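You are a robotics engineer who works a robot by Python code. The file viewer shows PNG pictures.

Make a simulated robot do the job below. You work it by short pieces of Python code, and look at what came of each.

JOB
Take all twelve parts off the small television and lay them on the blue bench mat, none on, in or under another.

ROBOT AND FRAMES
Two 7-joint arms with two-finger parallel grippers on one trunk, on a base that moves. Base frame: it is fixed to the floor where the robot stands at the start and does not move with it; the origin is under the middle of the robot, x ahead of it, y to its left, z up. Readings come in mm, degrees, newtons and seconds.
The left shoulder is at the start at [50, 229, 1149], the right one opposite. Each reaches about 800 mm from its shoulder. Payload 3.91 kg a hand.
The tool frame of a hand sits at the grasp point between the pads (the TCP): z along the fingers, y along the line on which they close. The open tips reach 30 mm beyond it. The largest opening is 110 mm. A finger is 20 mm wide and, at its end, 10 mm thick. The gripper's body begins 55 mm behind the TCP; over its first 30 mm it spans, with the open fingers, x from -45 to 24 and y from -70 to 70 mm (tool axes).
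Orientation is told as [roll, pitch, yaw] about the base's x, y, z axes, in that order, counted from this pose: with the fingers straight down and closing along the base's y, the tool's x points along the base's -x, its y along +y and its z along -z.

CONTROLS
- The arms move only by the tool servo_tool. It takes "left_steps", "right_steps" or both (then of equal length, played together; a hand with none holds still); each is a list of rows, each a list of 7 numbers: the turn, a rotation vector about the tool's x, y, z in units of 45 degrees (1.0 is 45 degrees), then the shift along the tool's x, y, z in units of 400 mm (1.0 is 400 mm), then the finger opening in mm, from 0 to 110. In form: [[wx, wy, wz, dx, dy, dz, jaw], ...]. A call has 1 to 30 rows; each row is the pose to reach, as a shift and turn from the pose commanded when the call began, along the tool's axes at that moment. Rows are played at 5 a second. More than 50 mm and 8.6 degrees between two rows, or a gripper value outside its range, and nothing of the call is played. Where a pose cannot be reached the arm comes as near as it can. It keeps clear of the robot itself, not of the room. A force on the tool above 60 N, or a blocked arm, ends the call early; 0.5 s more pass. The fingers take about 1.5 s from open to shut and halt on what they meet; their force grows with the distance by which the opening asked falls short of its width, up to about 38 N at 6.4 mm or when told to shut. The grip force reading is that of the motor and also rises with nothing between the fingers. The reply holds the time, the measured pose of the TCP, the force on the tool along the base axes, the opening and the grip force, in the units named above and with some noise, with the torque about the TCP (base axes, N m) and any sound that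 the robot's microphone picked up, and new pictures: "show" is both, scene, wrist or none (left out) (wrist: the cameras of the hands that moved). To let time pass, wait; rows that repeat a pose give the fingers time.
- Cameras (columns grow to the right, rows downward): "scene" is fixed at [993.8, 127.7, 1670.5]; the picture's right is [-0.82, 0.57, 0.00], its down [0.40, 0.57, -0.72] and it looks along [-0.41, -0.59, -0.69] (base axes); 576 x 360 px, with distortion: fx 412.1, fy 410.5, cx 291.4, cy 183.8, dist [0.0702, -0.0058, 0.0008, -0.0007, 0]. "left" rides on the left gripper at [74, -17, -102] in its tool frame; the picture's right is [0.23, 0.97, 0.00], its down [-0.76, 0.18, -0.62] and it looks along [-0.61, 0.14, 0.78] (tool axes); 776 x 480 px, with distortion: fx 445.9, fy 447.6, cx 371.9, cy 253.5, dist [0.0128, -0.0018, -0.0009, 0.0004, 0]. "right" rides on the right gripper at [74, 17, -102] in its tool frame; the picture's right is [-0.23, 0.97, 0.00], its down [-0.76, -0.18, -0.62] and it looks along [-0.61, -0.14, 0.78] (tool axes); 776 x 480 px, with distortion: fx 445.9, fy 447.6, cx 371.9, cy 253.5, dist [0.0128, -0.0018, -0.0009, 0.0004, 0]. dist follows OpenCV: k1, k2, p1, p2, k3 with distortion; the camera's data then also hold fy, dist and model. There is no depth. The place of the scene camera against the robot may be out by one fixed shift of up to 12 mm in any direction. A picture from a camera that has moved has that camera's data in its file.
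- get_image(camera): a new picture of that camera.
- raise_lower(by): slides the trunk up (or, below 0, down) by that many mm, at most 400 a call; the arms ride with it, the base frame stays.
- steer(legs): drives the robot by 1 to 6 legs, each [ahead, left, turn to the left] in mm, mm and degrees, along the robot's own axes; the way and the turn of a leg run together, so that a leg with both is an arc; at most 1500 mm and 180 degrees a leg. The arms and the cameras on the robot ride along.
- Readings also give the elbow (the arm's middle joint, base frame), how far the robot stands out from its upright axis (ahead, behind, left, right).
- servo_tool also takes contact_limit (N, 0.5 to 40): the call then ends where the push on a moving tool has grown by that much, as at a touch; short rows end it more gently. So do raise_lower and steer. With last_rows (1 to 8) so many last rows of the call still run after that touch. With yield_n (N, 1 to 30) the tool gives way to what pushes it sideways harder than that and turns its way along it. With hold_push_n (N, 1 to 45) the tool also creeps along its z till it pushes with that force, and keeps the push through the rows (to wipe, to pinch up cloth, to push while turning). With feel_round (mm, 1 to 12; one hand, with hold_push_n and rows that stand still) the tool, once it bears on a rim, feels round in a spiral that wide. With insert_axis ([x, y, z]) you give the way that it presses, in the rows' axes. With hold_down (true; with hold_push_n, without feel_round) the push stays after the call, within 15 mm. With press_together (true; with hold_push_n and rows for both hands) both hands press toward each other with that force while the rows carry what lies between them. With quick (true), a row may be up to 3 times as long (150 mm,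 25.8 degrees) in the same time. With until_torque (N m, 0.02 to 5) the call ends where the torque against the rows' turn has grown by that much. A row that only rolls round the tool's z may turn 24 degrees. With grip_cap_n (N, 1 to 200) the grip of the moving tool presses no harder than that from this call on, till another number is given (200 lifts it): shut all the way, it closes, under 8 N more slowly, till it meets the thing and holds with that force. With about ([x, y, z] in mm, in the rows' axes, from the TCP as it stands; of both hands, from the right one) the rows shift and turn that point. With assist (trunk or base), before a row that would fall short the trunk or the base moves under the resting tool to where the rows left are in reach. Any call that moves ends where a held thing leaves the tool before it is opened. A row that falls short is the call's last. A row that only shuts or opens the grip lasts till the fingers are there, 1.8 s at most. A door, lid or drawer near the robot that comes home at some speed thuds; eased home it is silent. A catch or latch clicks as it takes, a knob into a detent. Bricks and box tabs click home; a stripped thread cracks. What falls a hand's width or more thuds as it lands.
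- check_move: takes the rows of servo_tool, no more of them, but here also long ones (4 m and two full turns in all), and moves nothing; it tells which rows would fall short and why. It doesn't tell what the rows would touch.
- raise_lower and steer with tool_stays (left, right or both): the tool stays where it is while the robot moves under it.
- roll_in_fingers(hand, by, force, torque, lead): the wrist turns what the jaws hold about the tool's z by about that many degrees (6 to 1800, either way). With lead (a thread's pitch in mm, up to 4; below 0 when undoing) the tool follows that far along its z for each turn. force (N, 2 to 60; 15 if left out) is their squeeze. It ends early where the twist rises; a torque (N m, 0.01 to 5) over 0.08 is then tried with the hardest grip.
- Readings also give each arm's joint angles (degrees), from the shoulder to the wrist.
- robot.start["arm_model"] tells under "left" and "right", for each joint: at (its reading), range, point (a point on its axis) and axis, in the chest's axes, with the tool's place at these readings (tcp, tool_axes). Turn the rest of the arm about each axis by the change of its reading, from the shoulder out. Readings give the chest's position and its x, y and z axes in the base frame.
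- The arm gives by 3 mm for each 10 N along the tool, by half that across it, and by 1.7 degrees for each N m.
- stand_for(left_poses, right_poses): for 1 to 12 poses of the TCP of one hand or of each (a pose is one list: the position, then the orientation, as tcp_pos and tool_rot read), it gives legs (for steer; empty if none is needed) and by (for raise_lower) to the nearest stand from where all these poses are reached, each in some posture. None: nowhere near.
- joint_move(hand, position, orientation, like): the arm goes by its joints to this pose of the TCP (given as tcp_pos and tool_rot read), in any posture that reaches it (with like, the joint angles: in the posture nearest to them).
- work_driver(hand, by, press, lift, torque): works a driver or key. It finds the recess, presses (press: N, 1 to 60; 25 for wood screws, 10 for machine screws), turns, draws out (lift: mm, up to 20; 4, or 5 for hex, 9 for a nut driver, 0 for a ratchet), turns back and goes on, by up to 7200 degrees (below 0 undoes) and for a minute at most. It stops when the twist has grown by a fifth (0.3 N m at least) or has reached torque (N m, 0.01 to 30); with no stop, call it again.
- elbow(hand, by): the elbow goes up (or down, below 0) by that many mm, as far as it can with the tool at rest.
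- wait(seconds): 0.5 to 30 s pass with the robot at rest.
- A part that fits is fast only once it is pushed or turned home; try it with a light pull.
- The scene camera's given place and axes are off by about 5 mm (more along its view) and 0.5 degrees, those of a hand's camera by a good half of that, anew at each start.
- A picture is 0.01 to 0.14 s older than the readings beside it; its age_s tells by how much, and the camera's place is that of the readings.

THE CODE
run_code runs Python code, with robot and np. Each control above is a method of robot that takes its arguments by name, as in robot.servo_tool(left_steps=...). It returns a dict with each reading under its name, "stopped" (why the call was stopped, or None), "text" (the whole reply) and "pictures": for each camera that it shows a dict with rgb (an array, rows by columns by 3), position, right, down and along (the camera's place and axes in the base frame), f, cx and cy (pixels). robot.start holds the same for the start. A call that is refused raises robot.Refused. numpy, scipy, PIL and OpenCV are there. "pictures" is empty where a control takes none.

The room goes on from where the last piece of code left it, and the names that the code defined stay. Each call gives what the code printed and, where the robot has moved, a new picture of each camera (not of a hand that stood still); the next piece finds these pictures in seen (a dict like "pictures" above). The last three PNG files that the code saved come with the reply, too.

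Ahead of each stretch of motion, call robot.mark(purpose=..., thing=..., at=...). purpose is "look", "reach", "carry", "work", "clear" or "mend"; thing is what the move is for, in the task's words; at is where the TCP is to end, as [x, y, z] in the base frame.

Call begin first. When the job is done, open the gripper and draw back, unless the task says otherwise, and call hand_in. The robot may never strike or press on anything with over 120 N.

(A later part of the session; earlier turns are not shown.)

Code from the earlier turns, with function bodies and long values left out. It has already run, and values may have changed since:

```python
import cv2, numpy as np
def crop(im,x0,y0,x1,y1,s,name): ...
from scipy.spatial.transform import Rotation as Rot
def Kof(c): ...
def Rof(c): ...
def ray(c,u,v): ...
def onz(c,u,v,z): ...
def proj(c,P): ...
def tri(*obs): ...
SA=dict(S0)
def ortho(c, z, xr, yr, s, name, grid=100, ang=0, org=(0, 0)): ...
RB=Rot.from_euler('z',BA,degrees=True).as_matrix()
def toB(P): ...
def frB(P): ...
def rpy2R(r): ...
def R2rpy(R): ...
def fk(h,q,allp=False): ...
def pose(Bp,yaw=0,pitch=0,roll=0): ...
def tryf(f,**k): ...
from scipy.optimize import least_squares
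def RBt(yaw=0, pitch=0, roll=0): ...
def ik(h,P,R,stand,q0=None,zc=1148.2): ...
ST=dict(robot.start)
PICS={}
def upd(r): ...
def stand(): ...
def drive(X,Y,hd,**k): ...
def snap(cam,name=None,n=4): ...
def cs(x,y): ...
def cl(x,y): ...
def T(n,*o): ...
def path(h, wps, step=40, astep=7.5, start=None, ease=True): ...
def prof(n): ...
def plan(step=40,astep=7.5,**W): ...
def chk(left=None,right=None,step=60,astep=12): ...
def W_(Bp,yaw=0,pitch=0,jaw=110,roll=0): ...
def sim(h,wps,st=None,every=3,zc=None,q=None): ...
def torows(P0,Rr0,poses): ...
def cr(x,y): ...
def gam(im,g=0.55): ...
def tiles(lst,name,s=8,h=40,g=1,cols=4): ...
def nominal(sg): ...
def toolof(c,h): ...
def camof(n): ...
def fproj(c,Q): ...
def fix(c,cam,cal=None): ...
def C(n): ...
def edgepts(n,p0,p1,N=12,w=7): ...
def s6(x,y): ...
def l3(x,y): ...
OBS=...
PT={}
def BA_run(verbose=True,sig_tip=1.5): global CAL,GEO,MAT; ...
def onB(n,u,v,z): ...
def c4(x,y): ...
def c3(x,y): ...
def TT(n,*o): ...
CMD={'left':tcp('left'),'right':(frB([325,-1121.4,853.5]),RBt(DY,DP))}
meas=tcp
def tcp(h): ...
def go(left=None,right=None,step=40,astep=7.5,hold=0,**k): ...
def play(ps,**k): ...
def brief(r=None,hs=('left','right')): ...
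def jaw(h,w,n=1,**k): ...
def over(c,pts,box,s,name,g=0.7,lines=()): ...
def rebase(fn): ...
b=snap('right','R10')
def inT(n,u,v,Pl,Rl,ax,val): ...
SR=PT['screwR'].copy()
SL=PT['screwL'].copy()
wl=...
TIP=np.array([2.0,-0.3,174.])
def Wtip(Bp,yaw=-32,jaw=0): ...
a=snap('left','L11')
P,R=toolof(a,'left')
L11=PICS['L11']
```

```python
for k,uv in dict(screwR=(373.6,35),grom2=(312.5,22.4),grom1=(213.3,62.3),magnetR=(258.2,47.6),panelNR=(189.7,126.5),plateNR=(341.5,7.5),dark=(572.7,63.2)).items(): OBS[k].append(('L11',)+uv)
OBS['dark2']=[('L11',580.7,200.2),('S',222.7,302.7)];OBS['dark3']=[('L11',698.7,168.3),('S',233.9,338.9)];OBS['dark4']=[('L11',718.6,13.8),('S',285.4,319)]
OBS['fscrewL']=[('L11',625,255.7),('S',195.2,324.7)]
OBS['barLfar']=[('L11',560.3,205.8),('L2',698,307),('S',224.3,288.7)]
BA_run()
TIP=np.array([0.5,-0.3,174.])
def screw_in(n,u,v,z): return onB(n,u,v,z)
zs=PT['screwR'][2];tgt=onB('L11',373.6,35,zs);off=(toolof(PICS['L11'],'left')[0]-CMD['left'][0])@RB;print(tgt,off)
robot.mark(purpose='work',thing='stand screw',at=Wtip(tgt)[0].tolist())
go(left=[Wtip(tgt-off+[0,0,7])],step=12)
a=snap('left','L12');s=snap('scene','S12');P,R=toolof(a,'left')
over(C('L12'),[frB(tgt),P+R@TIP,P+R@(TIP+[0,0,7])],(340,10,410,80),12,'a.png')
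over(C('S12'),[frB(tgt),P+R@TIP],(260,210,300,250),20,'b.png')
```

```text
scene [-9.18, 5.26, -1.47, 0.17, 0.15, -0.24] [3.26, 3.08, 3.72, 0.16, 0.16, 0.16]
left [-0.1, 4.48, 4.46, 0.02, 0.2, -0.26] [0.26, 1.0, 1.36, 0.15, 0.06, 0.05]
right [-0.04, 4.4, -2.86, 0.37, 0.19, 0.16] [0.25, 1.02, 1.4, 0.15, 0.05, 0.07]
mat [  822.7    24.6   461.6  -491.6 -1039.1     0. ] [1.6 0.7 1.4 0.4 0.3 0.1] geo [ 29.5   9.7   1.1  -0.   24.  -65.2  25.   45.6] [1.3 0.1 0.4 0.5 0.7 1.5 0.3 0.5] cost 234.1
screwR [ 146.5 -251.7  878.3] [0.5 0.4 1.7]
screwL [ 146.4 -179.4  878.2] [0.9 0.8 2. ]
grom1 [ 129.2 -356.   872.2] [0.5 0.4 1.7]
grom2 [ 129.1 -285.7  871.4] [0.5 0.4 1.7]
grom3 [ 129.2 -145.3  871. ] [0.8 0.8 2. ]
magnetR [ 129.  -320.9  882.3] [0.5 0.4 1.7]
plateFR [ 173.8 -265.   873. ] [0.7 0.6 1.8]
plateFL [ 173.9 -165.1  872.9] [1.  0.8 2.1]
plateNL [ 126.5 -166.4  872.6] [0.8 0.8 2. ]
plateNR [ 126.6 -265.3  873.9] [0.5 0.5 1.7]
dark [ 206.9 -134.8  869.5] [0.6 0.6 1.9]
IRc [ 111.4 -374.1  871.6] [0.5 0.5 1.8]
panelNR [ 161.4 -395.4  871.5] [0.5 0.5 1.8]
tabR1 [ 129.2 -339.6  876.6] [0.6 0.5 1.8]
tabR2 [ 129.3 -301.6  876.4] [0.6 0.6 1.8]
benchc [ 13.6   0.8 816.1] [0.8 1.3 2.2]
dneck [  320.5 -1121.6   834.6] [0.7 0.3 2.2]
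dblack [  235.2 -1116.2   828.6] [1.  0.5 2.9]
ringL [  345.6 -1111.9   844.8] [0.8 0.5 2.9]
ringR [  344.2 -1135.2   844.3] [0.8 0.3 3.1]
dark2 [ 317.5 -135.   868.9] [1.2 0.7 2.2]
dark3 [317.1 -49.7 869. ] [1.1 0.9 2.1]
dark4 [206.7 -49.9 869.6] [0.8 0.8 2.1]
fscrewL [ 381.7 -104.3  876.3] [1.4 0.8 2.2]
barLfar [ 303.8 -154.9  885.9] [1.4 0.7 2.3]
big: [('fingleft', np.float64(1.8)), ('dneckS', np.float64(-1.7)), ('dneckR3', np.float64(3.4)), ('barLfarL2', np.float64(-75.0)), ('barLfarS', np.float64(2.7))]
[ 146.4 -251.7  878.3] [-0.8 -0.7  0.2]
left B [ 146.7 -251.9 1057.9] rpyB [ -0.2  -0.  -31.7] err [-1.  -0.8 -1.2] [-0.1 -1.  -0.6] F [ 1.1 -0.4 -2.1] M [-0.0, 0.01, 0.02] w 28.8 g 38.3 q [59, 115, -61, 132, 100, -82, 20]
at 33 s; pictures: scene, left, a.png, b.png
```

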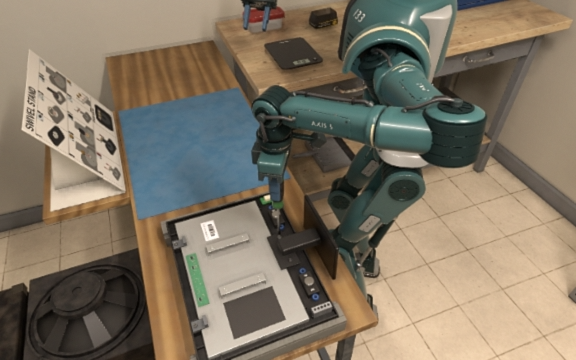

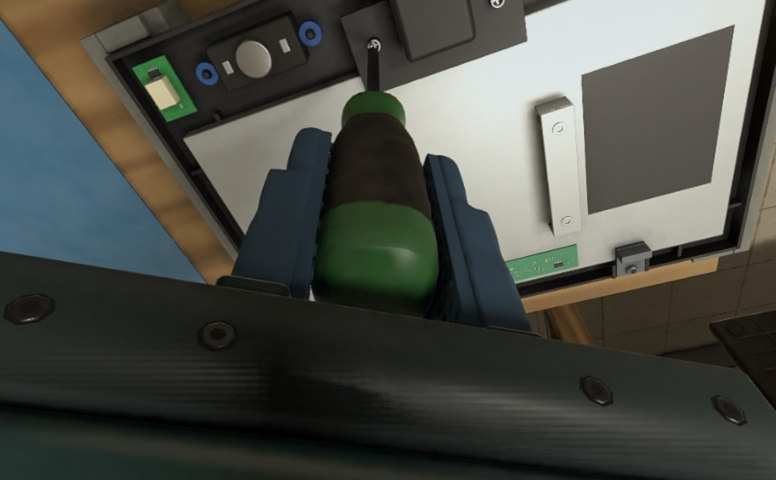

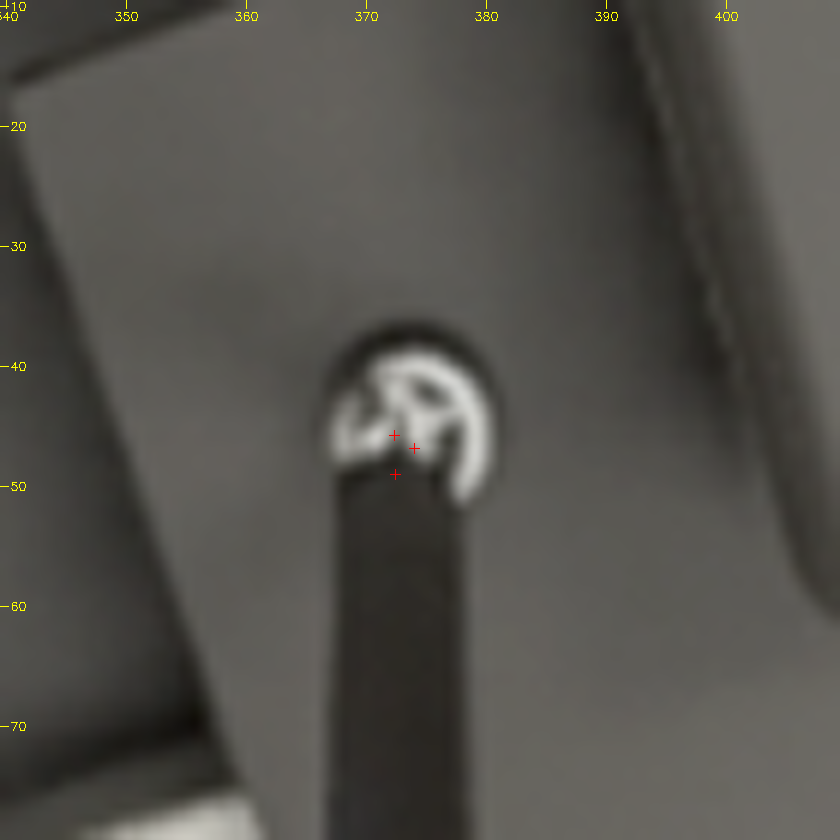

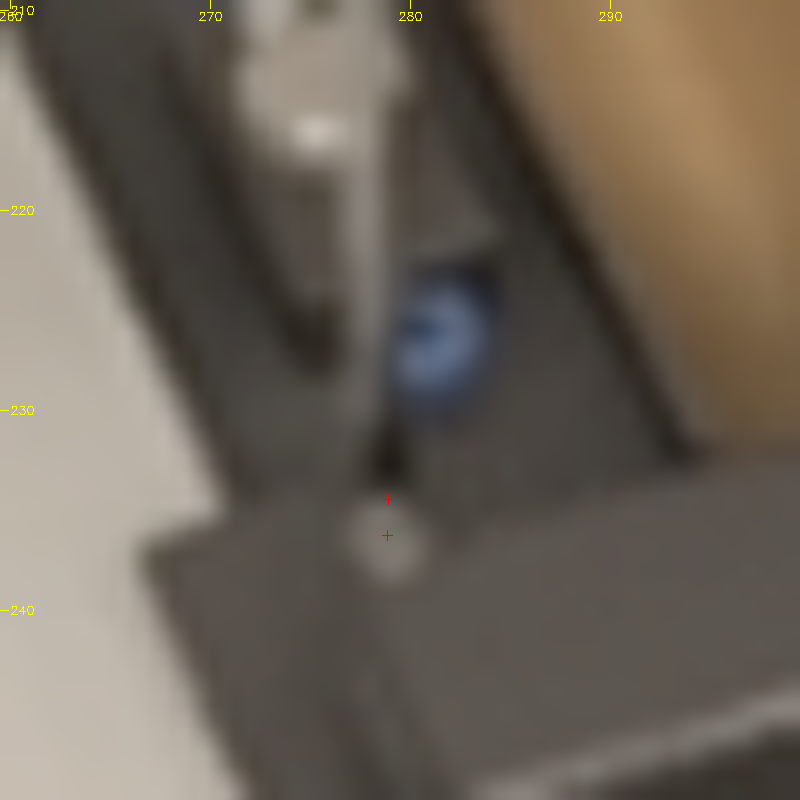

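```python
OBS['barLfar']=[o for o in OBS['barLfar'] if o[0]!='L2']
robot.mark(purpose='work',thing='stand screw',at=CMD['left'][0].tolist())
r=upd(robot.work_driver(hand='left',by=-1080,press=10,lift=4));print(r['text']);CMD['left']=meas('left');brief(None,('left',))
a=snap('left','L13');s=snap('scene','S13');P,R=toolof(a,'left');print('tip',toB(P+R@TIP))
over(C('L13'),[frB(tgt),P+R@TIP],(330,0,420,90),10,'a.png')
over(C('S13'),[frB(tgt),P+R@TIP],(260,210,300,250),20,'b.png')
```

```text
t: 96.2
left_tcp_pos: [671.3, -408.7, 1058.7]
left_tool_rot: [-0.2, -0.1, 59.8]
left_contact_force: [0.3, 0.0, -1.1]
left_moment: [0.0, -0.02, 0.0]
left_grip_width: 28.8
left_grasp_force: 38.0
left_joint angles: [31.9, 125.8, -45.0, 131.7, 108.7, -65.4, 120.0]
left_elbow: [516.5, -179.9, 1367.6]
right_tcp_pos: [340.5, -1032.8, 1110.4]
right_tool_rot: [-0.3, 51.9, -135.9]
right_contact_force: [-0.4, -0.4, 0.6]
right_moment: [-0.04, 0.04, -0.03]
right_grip_width: 50.4
right_grasp_force: 0.1
right_joint angles: [59.2, 63.5, -47.3, 97.0, -56.3, 79.8, -60.4]
right_elbow: [-35.7, -1026.1, 1147.6]
trunk travel left (down, up): [-438.0, 65.0]
robot x, y, heading: [189.2, -545.4, -45.2]
stands out: [511.0, 295.0, 555.0, 569.0]
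chest position: [190.5, -543.7, 1216.4]
chest axes: [[0.7035, -0.7107, -0.0001], [0.7107, 0.7035, -0.0001], [0.0001, 0.0, 1.0]]
turned: -1010.0
left B [ 146.8 -249.1 1058.9] rpyB [-0.1 -0.2 73.2] err [0. 0. 0.] [-1.1 -0.7 -0.2] F [ 0.3  0.1 -1.1] M [0.0, -0.02, 0.0] w 28.8 g 38.0 q [32, 126, -45, 132, 109, -65, 120]
tip [ 147.3 -249.3  884.9]
at 96 s; pictures: scene, left, a.png, b.png
```

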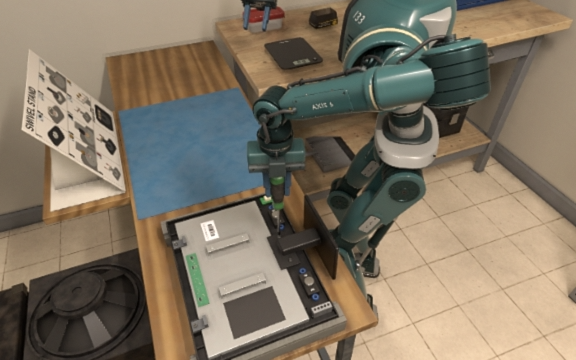

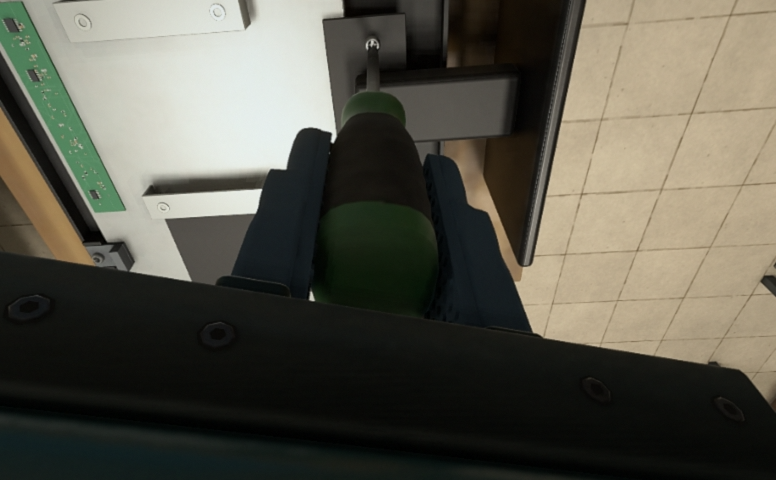

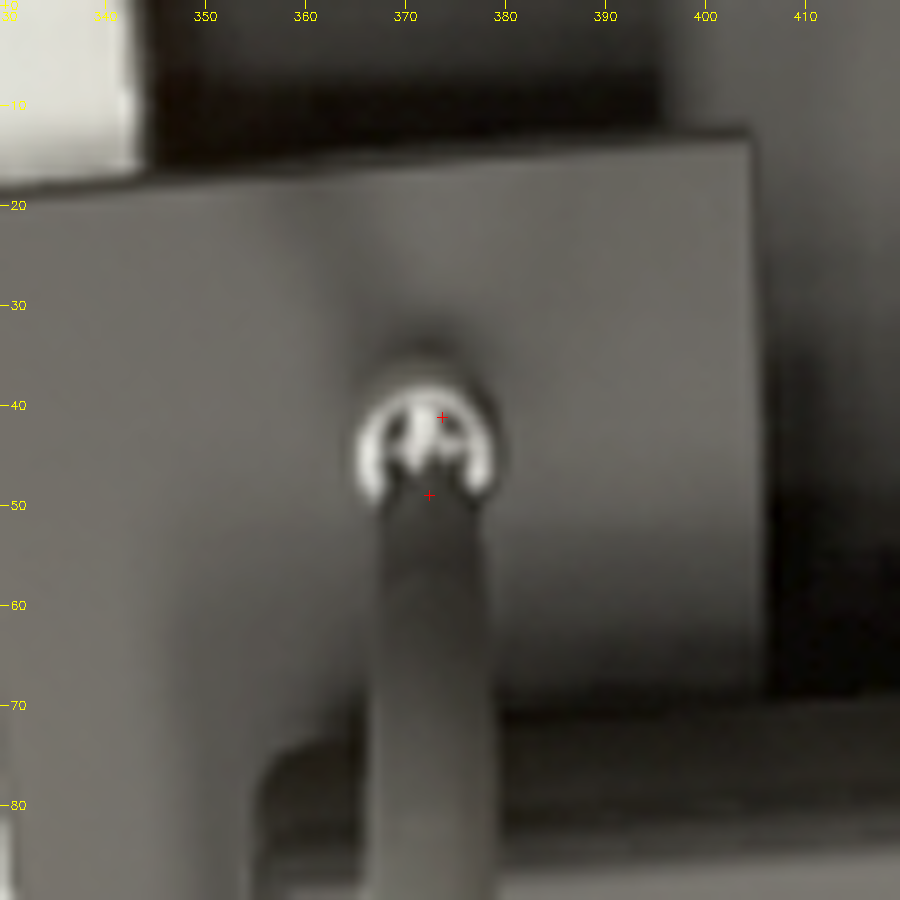

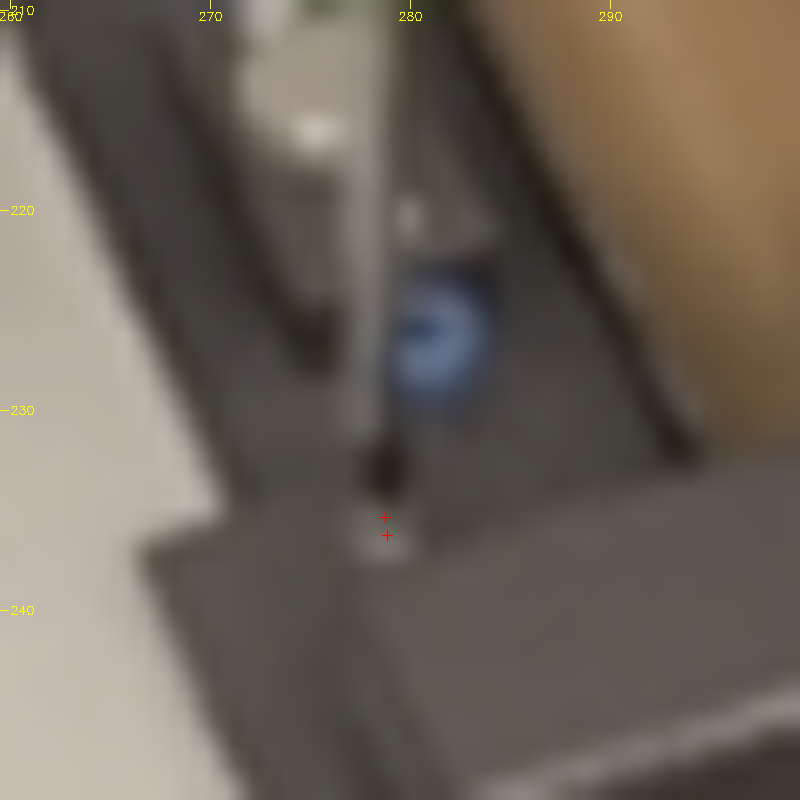

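```python
S13=snap('scene','S13',24);L13=snap('left','L13',10)
c=C('S13');print('px per mm up',np.round(proj(c,frB(tgt+[0,0,1]))-proj(c,frB(tgt)),3).tolist())
for nm in('S','S12','S13'):
    im=PICS[nm]['rgb'].astype(float).mean(2);print(nm,im[232:242,277:281].mean(1).round(0))
tiles([(SA,279,236),(PICS['S12'],279,236),(S13,279,236)],'a.png',30,7,0.7,3)
tiles([(L13,372,45),(L13,404,20),(L13,323,20),(L13,217,20),(L13,84,21),(L13,164,207),(L13,100,257),(L13,166,219)],'b.png',9,19,0.8,4)
```

```text
px per mm up [-0.01, -0.259]
S [48. 52. 57. 77. 84. 84. 72. 58. 57. 56.]
S12 [28. 26. 35. 59. 71. 75. 65. 51. 50. 49.]
S13 [32. 27. 32. 50. 62. 68. 51. 51. 51. 51.]
at 96 s; pictures: a.png, b.png
```

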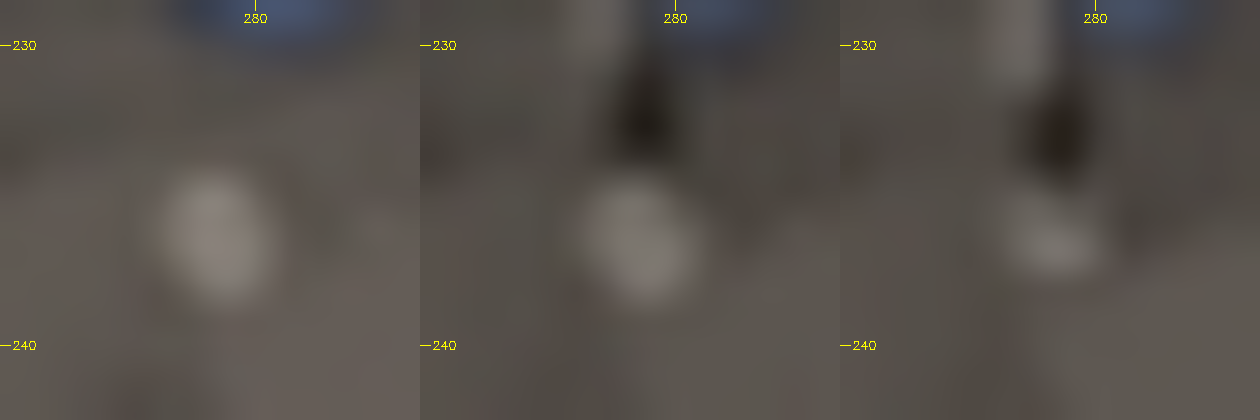

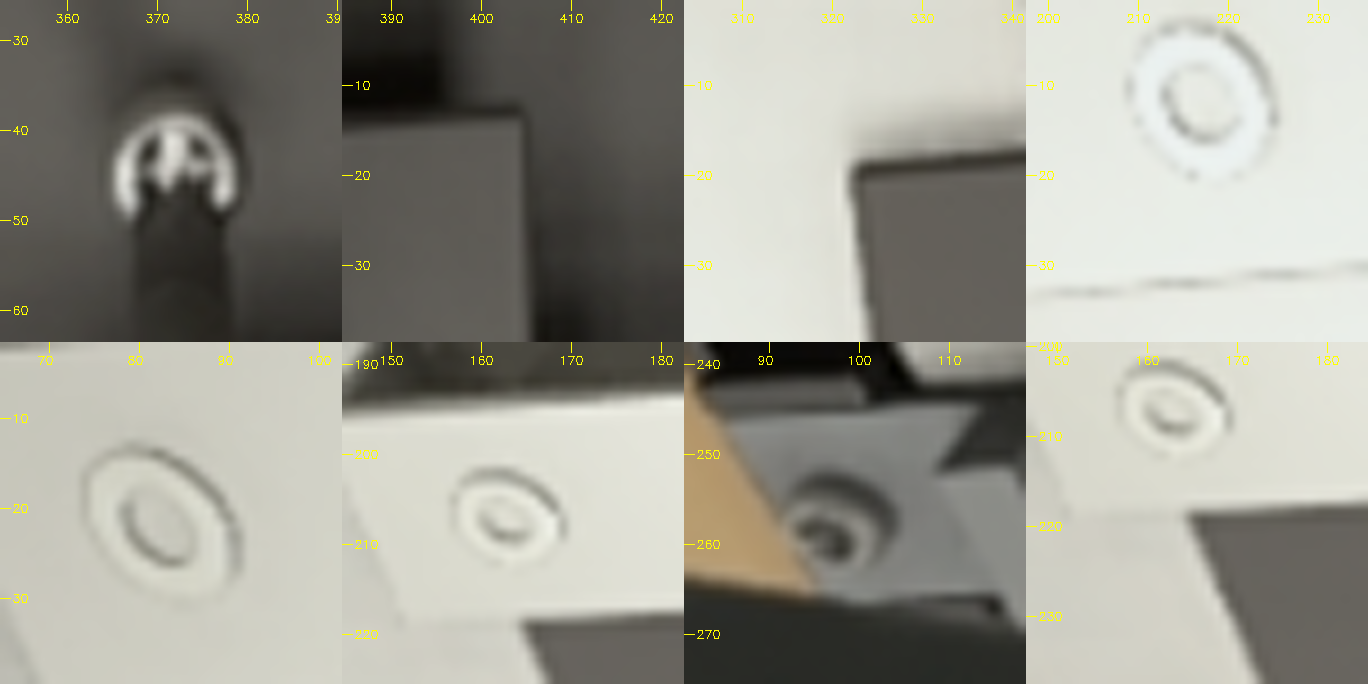

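```python
k=np.mean([onB('L13',404.7,14,873.4)-PT['plateNR'],onB('L13',322.8,20,873.4)-PT['plateFR']],0);print('offset',k)
for z in(878,880,882,884): print(z,onB('L13',371.9,45.2,z)-k*[1,1,0]-PT['screwR'])
robot.mark(purpose='work',thing='stand screw',at=CMD['left'][0].tolist())
r=upd(robot.work_driver(hand='left',by=-720,press=10,lift=4));CMD['left']=meas('left');brief(r,('left',));print(ST['t'],toB(ST['left_elbow']))
a=snap('left','L14',8);s=snap('scene','S14',24);P,R=toolof(a,'left');print('tip',toB(P+R@TIP))
im=s['rgb'].astype(float).mean(2);print(im[232:242,277:281].mean(1).round(0))
over(C('L14'),[frB(tgt),P+R@TIP],(310,0,440,100),8,'a.png')
tiles([(SA,279,236),(S13,279,236),(s,279,236)],'b.png',30,7,0.7,3)
```

```text
offset [ 1.2  1.3 -0.1]
878 [-0.1  0.7 -0.3]
880 [-0.1  0.2  1.7]
882 [-0.2 -0.3  3.7]
884 [-0.2 -0.8  5.7]
  > turned: -718.0
left B [ 145.8 -249.6 1055.3] rpyB [-0.3 -0.3 45.8] err [0. 0. 0.] [ 0.4 -1.2 -0.5] F [ 0.3 -0.1 -0.7] M [0.0, 0.04, -0.02] w 28.7 g 37.6 q [32, 126, -45, 132, 108, -65, 93]
133.9 [ -57.7  -64.3 1366.8]
tip [ 147.  -250.1  881.3]
[42. 32. 28. 32. 46. 55. 47. 51. 52. 51.]
at 134 s; pictures: scene, left, a.png, b.png
```

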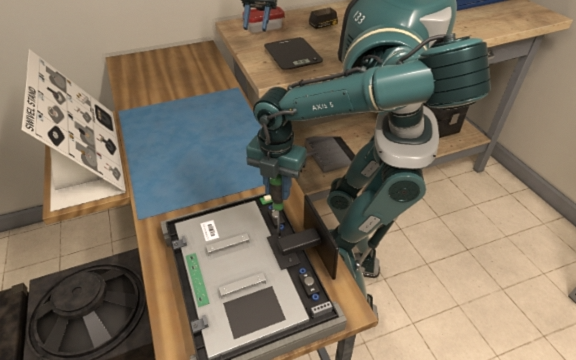

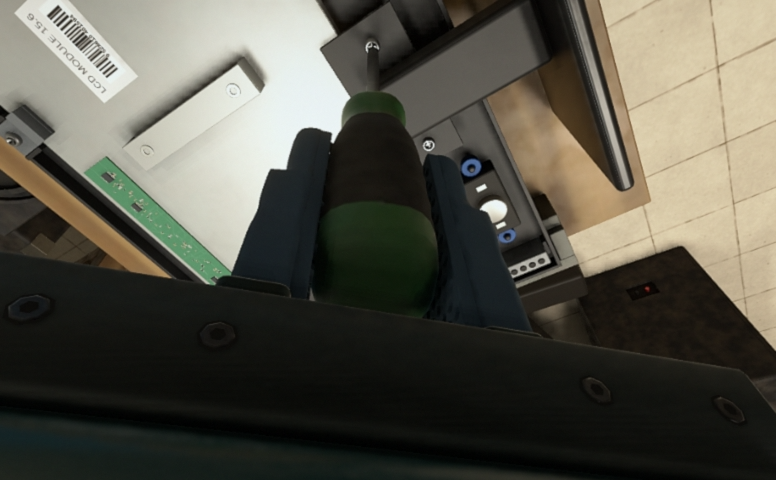

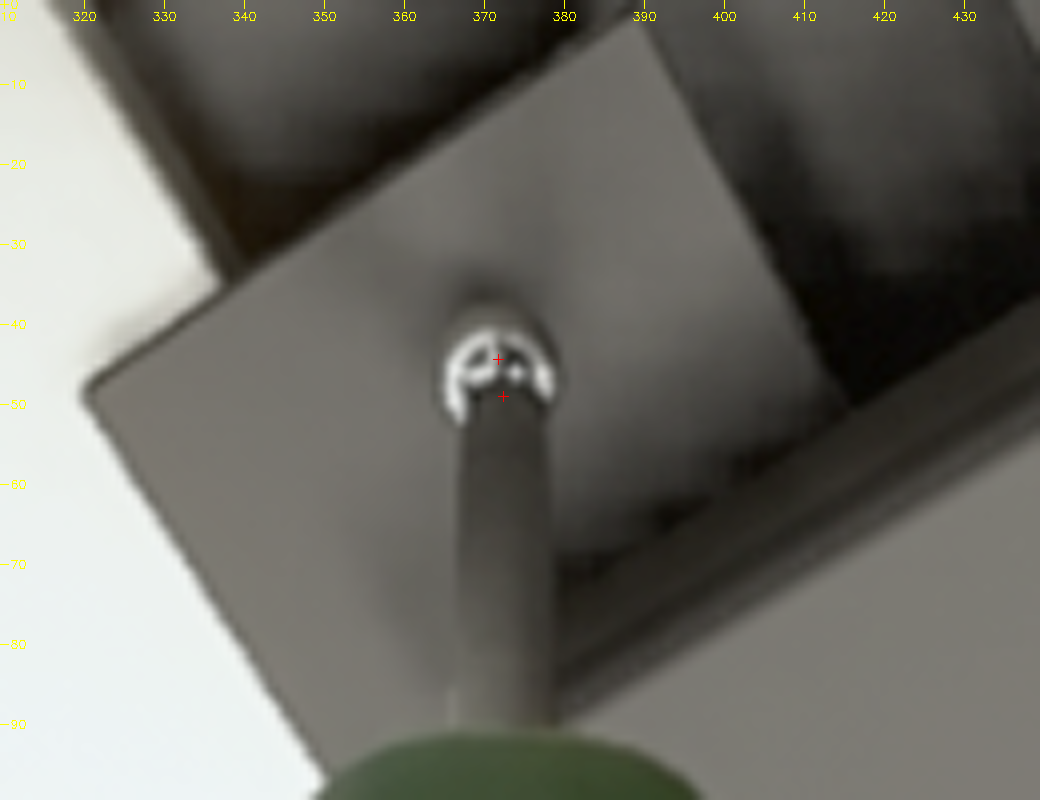

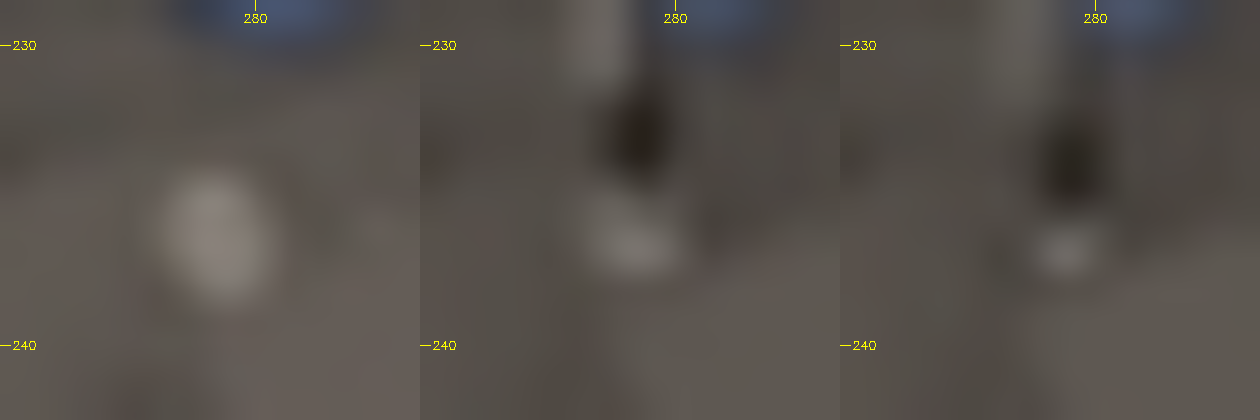

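```python
for k,uv in dict(screwL=(428.5,144.5)).items(): print(onB('L14',*uv,878.2))
SL=PT['screwL'].copy();t0=toB(CMD['left'][0]+CMD['left'][1]@TIP)
robot.mark(purpose='carry',thing='screwdriver',at=Wtip(SL+[0,0,8])[0].tolist())
go(left=[Wtip(t0+[0,0,16],42),Wtip(t0+[0,14,33],20),Wtip(SL+[0,-10,35],-15),Wtip(SL+[0,0,24],-28),Wtip(SL+[0,0,10],-32)],step=20)
a=snap('left','L15',8);s=snap('scene','S15',24);P,R=toolof(a,'left');print('tip',toB(P+R@TIP))
over(C('L15'),[frB(SL),P+R@TIP,P+R@(TIP+[0,0,10]),frB(SR)]+[frB(PT['screwR']+[0,0,z]) for z in(0,3,6)],(220,0,420,120),7,'a.png')
tiles([(SA,279,236),(s,279,236),(s,290,257)],'b.png',30,7,0.7,3)
im=s['rgb'].astype(float).mean(2);print(im[232:242,277:281].mean(1).round(0))
```

```text
[ 146.4 -179.3  878.2]
left B [ 146.7 -180.6 1061.9] rpyB [  0.2   0.1 -32. ] err [-0.3 -1.3 -0.2] [-0.1 -1.2 -0.4] F [ 0.2 -0.1 -0.3] M [0.0, 0.0, 0.02] w 28.7 g 38.3 q [47, 129, -61, 126, 108, -70, 0]
tip [ 146.2 -180.1  887.9]
[44. 49. 63. 78. 75. 57. 46. 53. 53. 52.]
at 137 s; pictures: scene, left, a.png, b.png
```

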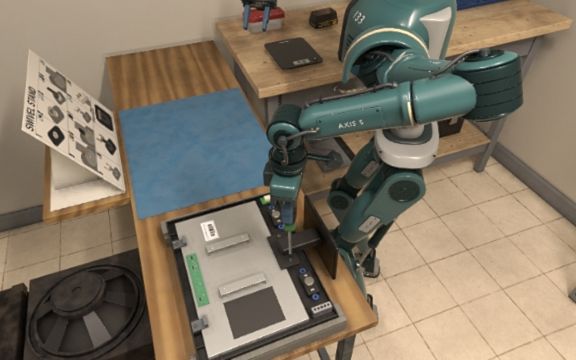

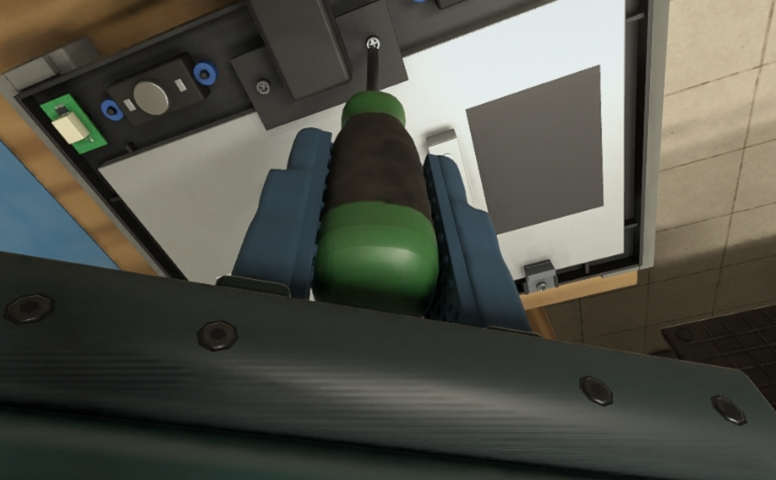

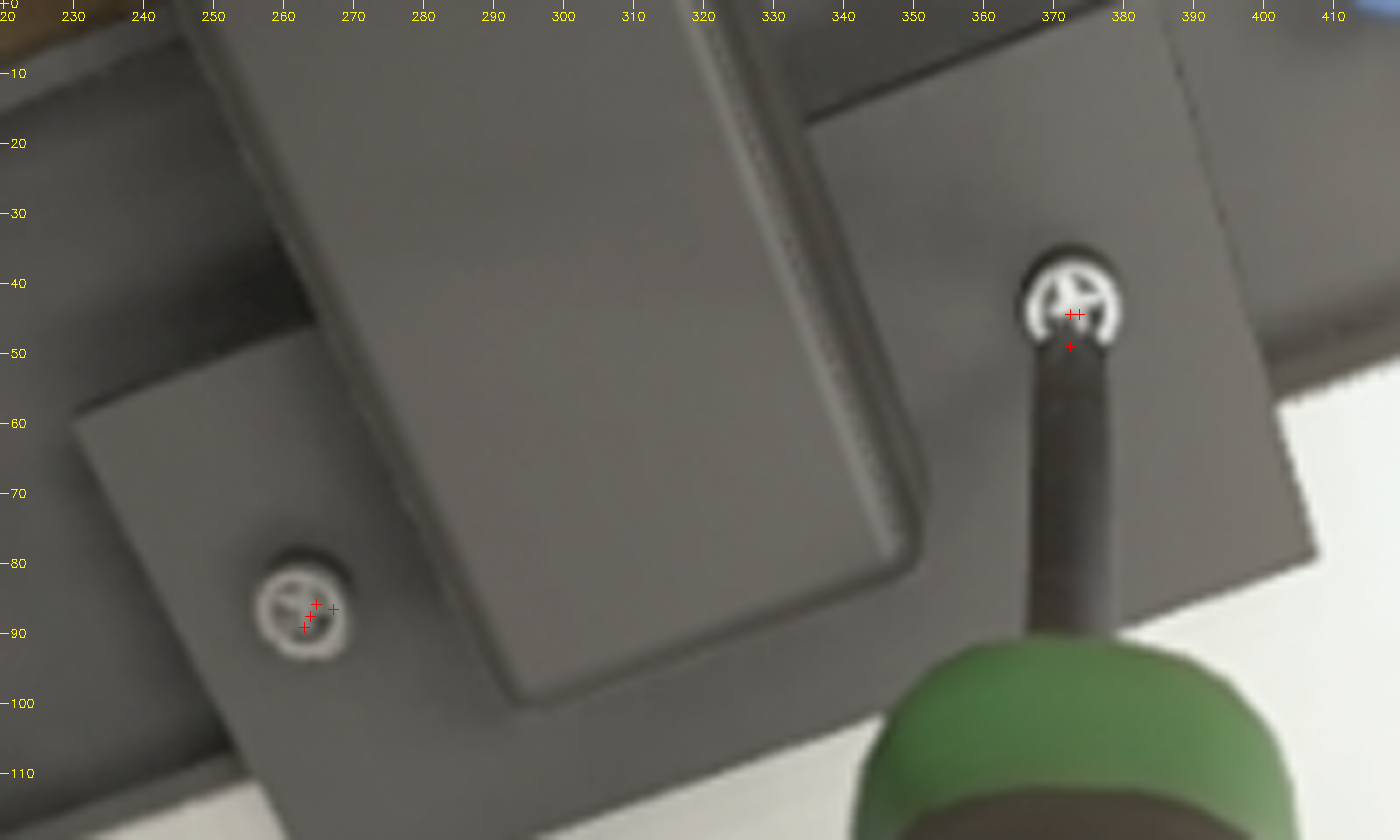

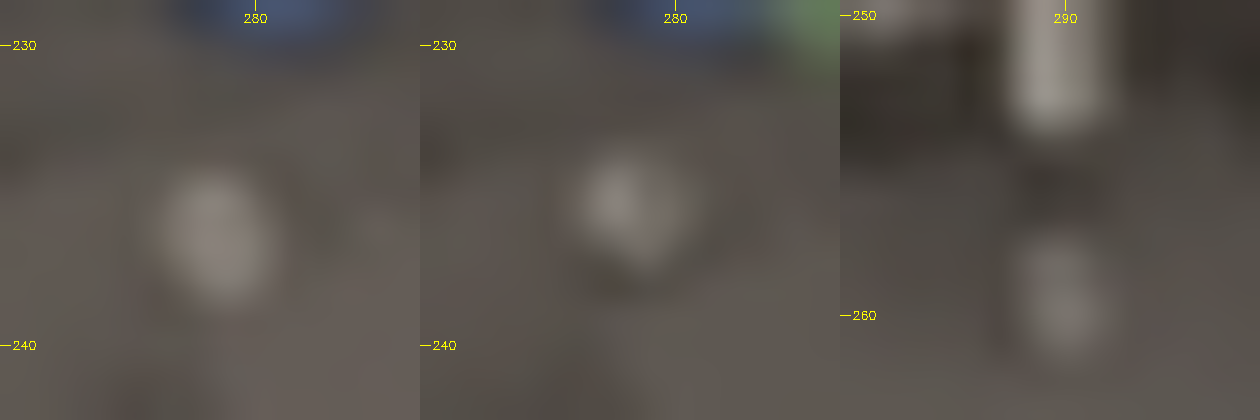

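```python
robot.mark(purpose='work',thing='stand screw',at=CMD['left'][0].tolist())
r=upd(robot.work_driver(hand='left',by=-1000,press=10,lift=4));CMD['left']=meas('left');brief(r,('left',));print(ST['t'],toB(ST['left_elbow']))
a=snap('left','L16',8);s=snap('scene','S16',24);P,R=toolof(a,'left');print('tip',toB(P+R@TIP))
over(C('L16'),[frB(SL+[0,0,z]) for z in(0,3,6)]+[frB(PT[k]) for k in('plateFL','plateNL','grom3')],(300,0,450,110),8,'a.png')
tiles([(SA,290,257),(PICS['S15'],290,257),(s,290,257)],'b.png',30,7,0.7,3)
for nm in('S','S15','S16'):
    im=PICS[nm]['rgb'].astype(float).mean(2);print(nm,im[254:264,288:292].mean(1).round(0))
```

```text
> turned: -948.0
left B [ 144.9 -177.9 1057.2] rpyB [ -0.1  -0.5 107. ] err [0. 0. 0.] [ 0.3 -0.4 -0. ] F [-0.2  0.1 -0.5] M [0.01, -0.03, 0.02] w 28.7 g 37.8 q [25, 139, -55, 126, 120, -53, 131]
191.6 [ -85.6  -96.5 1419.9]
tip [ 145.3 -176.8  883.2]
S [43. 46. 46. 49. 64. 66. 70. 62. 56. 59.]
S15 [47. 36. 35. 41. 57. 62. 66. 58. 54. 57.]
S16 [87. 70. 38. 36. 50. 61. 63. 60. 57. 57.]
at 192 s; pictures: scene, left, a.png, b.png
```

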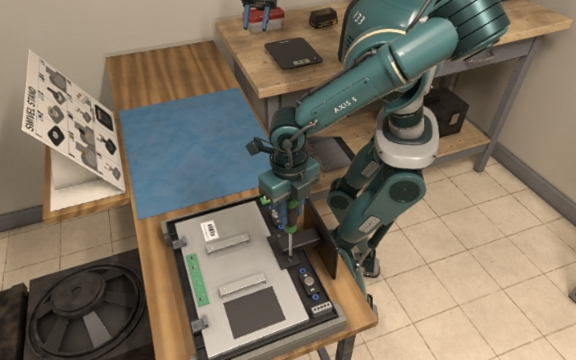

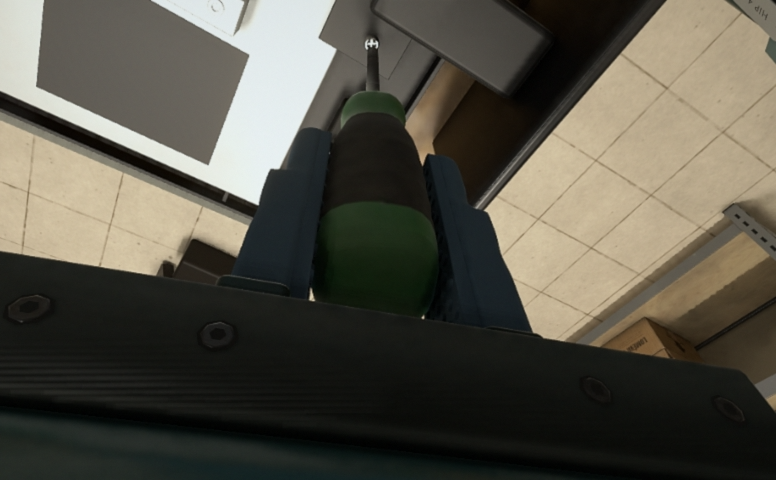

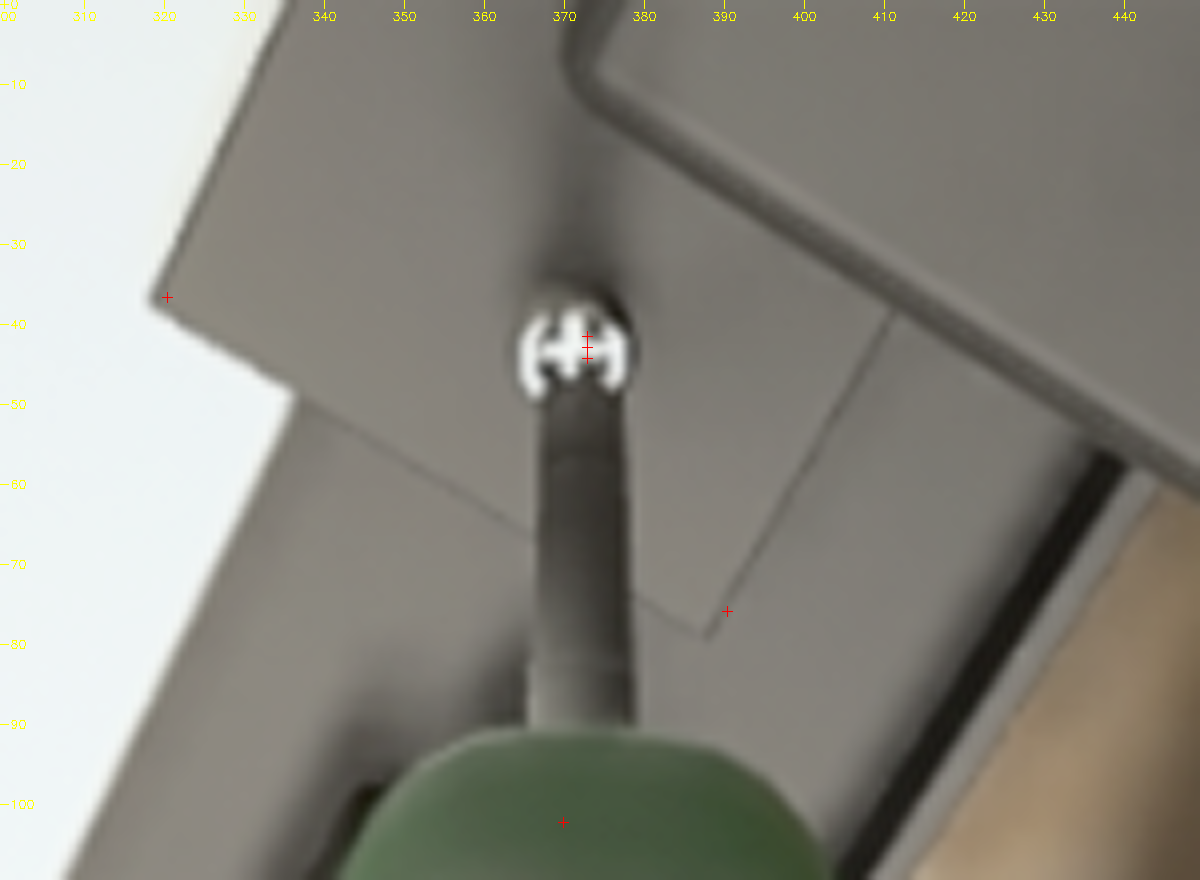

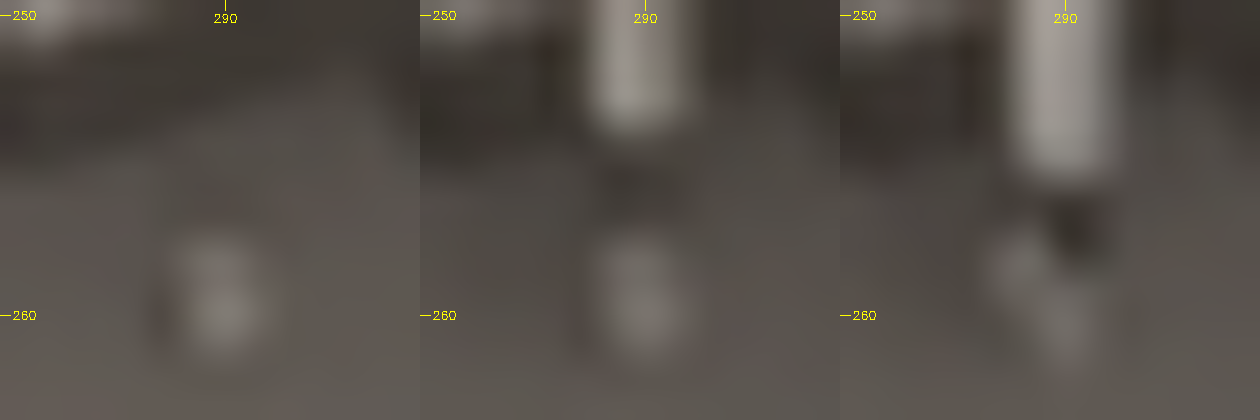

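```python
L14,L15,L16,L12=[PICS[k] for k in('L14','L15','L16','L12')]
def tl(n,k,dz=0): 
    u,v=proj(C(n),frB(PT[k]+[0,0,dz]));return (PICS[n],u,v)
tiles([tl('L15','plateFL'),tl('L15','screwL'),tl('L15','plateFR'),tl('L15','plateNR'),tl('L16','plateFL'),tl('L16','screwL'),tl('L16','plateNL'),tl('L16','dark'),tl('L14','plateFR'),tl('L14','screwR'),tl('L14','screwL'),tl('L14','plateNL')],'a.png',14,12,0.8,4)
tiles([tl('L1','plateFL'),tl('L1','screwL'),tl('L1','plateNL'),tl('L1','plateFR'),tl('L12','plateFL'),tl('L12','screwL'),tl('L12','plateNR'),tl('L12','screwR'),tl('L15','screwR'),tl('L11','plateFL'),tl('L11','plateNR'),tl('L1','plateNR')],'b.png',14,12,0.8,4)
```

```text
at 192 s; pictures: a.png, b.png
```

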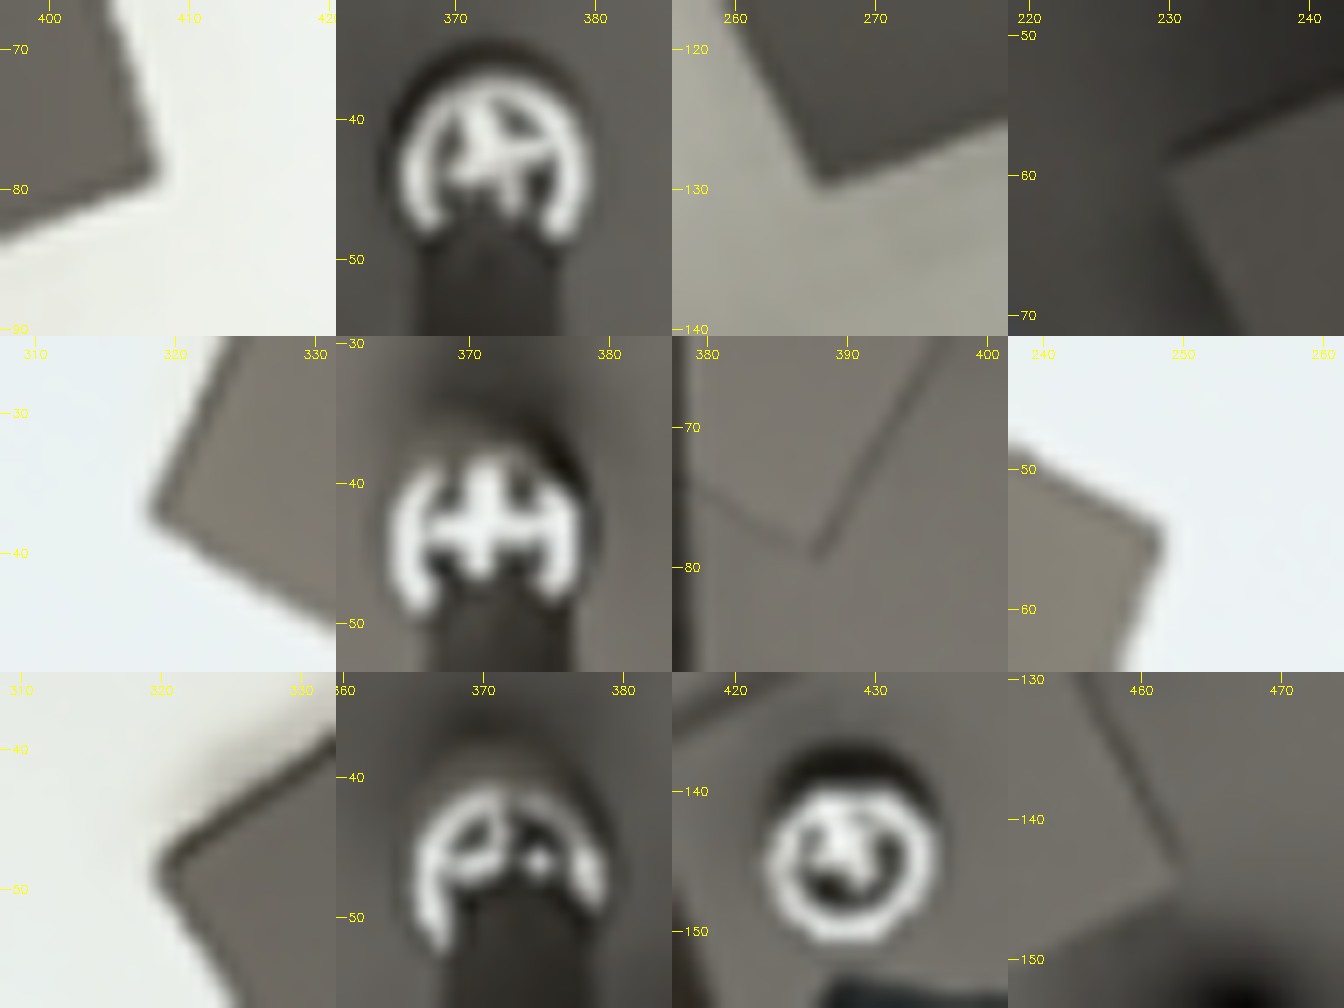

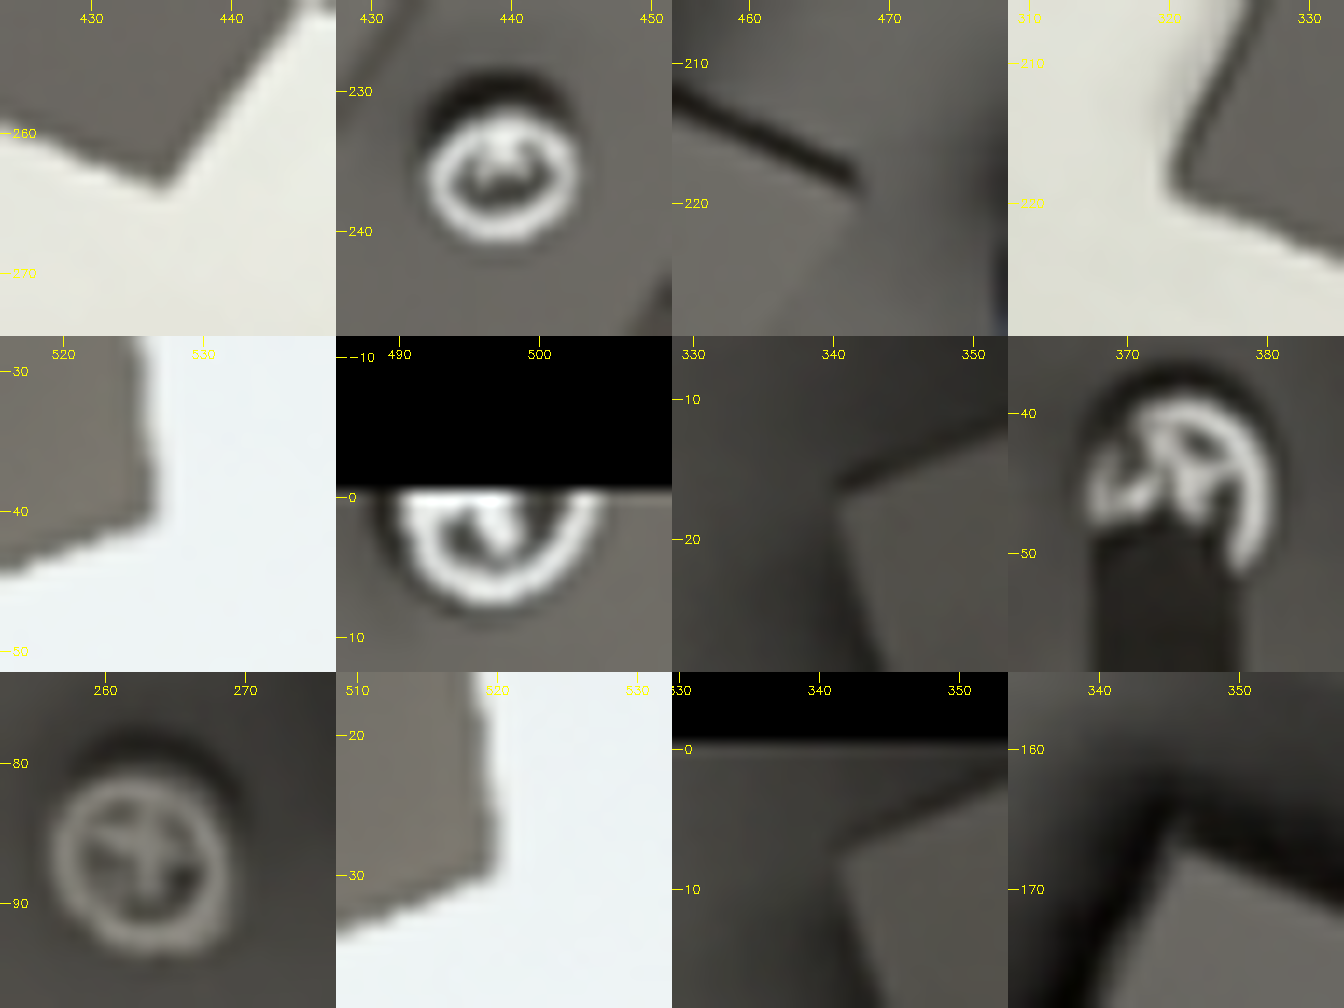

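```python
LO={'L1':dict(FL=(435.2,264.3),NL=(467.8,219.3),FR=(321,219.2),NR=(345.3,166.8),sL=(439.3,236),sR=(352.1,200.5)),
'L2':dict(FR=(647.5,197.3),NR=(705.3,142.5),sR=(697.7,178)),
'L11':dict(FL=(520,30.2),NR=(341.3,7.8),sR=(373.6,35)),
'L12':dict(FL=(526.8,40.7),NR=(340.2,17.3),sR=(373.8,45.7),sL=(497.2,0.3)),
'L13':dict(NR=(404.7,14),FR=(322.8,20),sR=(371.9,45.2)),
'L14':dict(FR=(319.8,49.4),NL=(463,144.7),sR=(371.7,47.5),sL=(428.3,145.1)),
'L15':dict(FL=(407.9,79.5),FR=(266.1,130.4),NR=(229.7,59.9),sL=(372.8,43.6),sR=(262.6,87.2)),
'L16':dict(FL=(318.2,37.3),NL=(387.9,79.3),sL=(371.2,44.0))}
STATE={('L13','sR'):'R1',('L14','sR'):'R2',('L15','sR'):'R2',('L16','sL'):'L1'}
def localfit():
    ns=list(LO);sts=sorted(set(STATE.values()))
    def res(x):
        cx,cy,an,hx,hy,sx,sy,h0=x[:8];Rm=Rot.from_euler('z',an,degrees=True).as_matrix();out=[]
        for i,n in enumerate(ns):
            d=x[8+len(sts)+3*i:11+len(sts)+3*i];out.append(d/1.0)
            for k,uv in LO[n].items():
                if k[0]=='s': q=[sx,sy*(1 if k[1]=='L' else -1),h0+(x[8+sts.index(STATE[n,k])] if (n,k) in STATE else 0)]
                else: q=[hx*(1 if k[0]=='F' else -1),hy*(1 if k[1]=='L' else -1),0]
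                out.append((proj(CC[n],frB(Rm@q+[cx,cy,873.3]+d))-uv)/(0.25 if k[0]=='s' else 0.4))
        return np.concatenate(out)
    CC={n:C(n) for n in ns}
    s=least_squares(res,np.r_[150,-215,0,24,50,-4,36,5,np.zeros(len(sts)+3*len(ns))]);sd=np.sqrt(np.diag(np.linalg.inv(s.jac.T@s.jac)))
    print(np.round(s.x[:8],2).tolist(),'cost',round(s.cost,1));print({k:(round(s.x[8+i],2),round(sd[8+i],2)) for i,k in enumerate(sts)});print(dict(zip(ns,s.x[8+len(sts):].reshape(-1,3))))
localfit()
```

```text
[150.75, -215.02, 0.01, 23.79, 49.91, -4.07, 36.12, 4.29] cost 23.9
{'L1': (np.float64(2.34), np.float64(0.94)), 'R1': (np.float64(2.12), np.float64(0.92)), 'R2': (np.float64(3.48), np.float64(0.46))}
{'L1': array([ 0.4, -0.2, -0.3]), 'L2': array([-0.3,  0.3, -0.4]), 'L11': array([-0.1, -0.7,  0.2]), 'L12': array([-0.5, -0.7, -0.5]), 'L13': array([ 0.8,  1.1, -0.1]), 'L14': array([0.2, 0.2, 0.1]), 'L15': array([-0.8, -0.8,  1.2]), 'L16': array([0.3, 0.7, 0.7])}
at 192 s; pictures: none, as the robot has not moved
```

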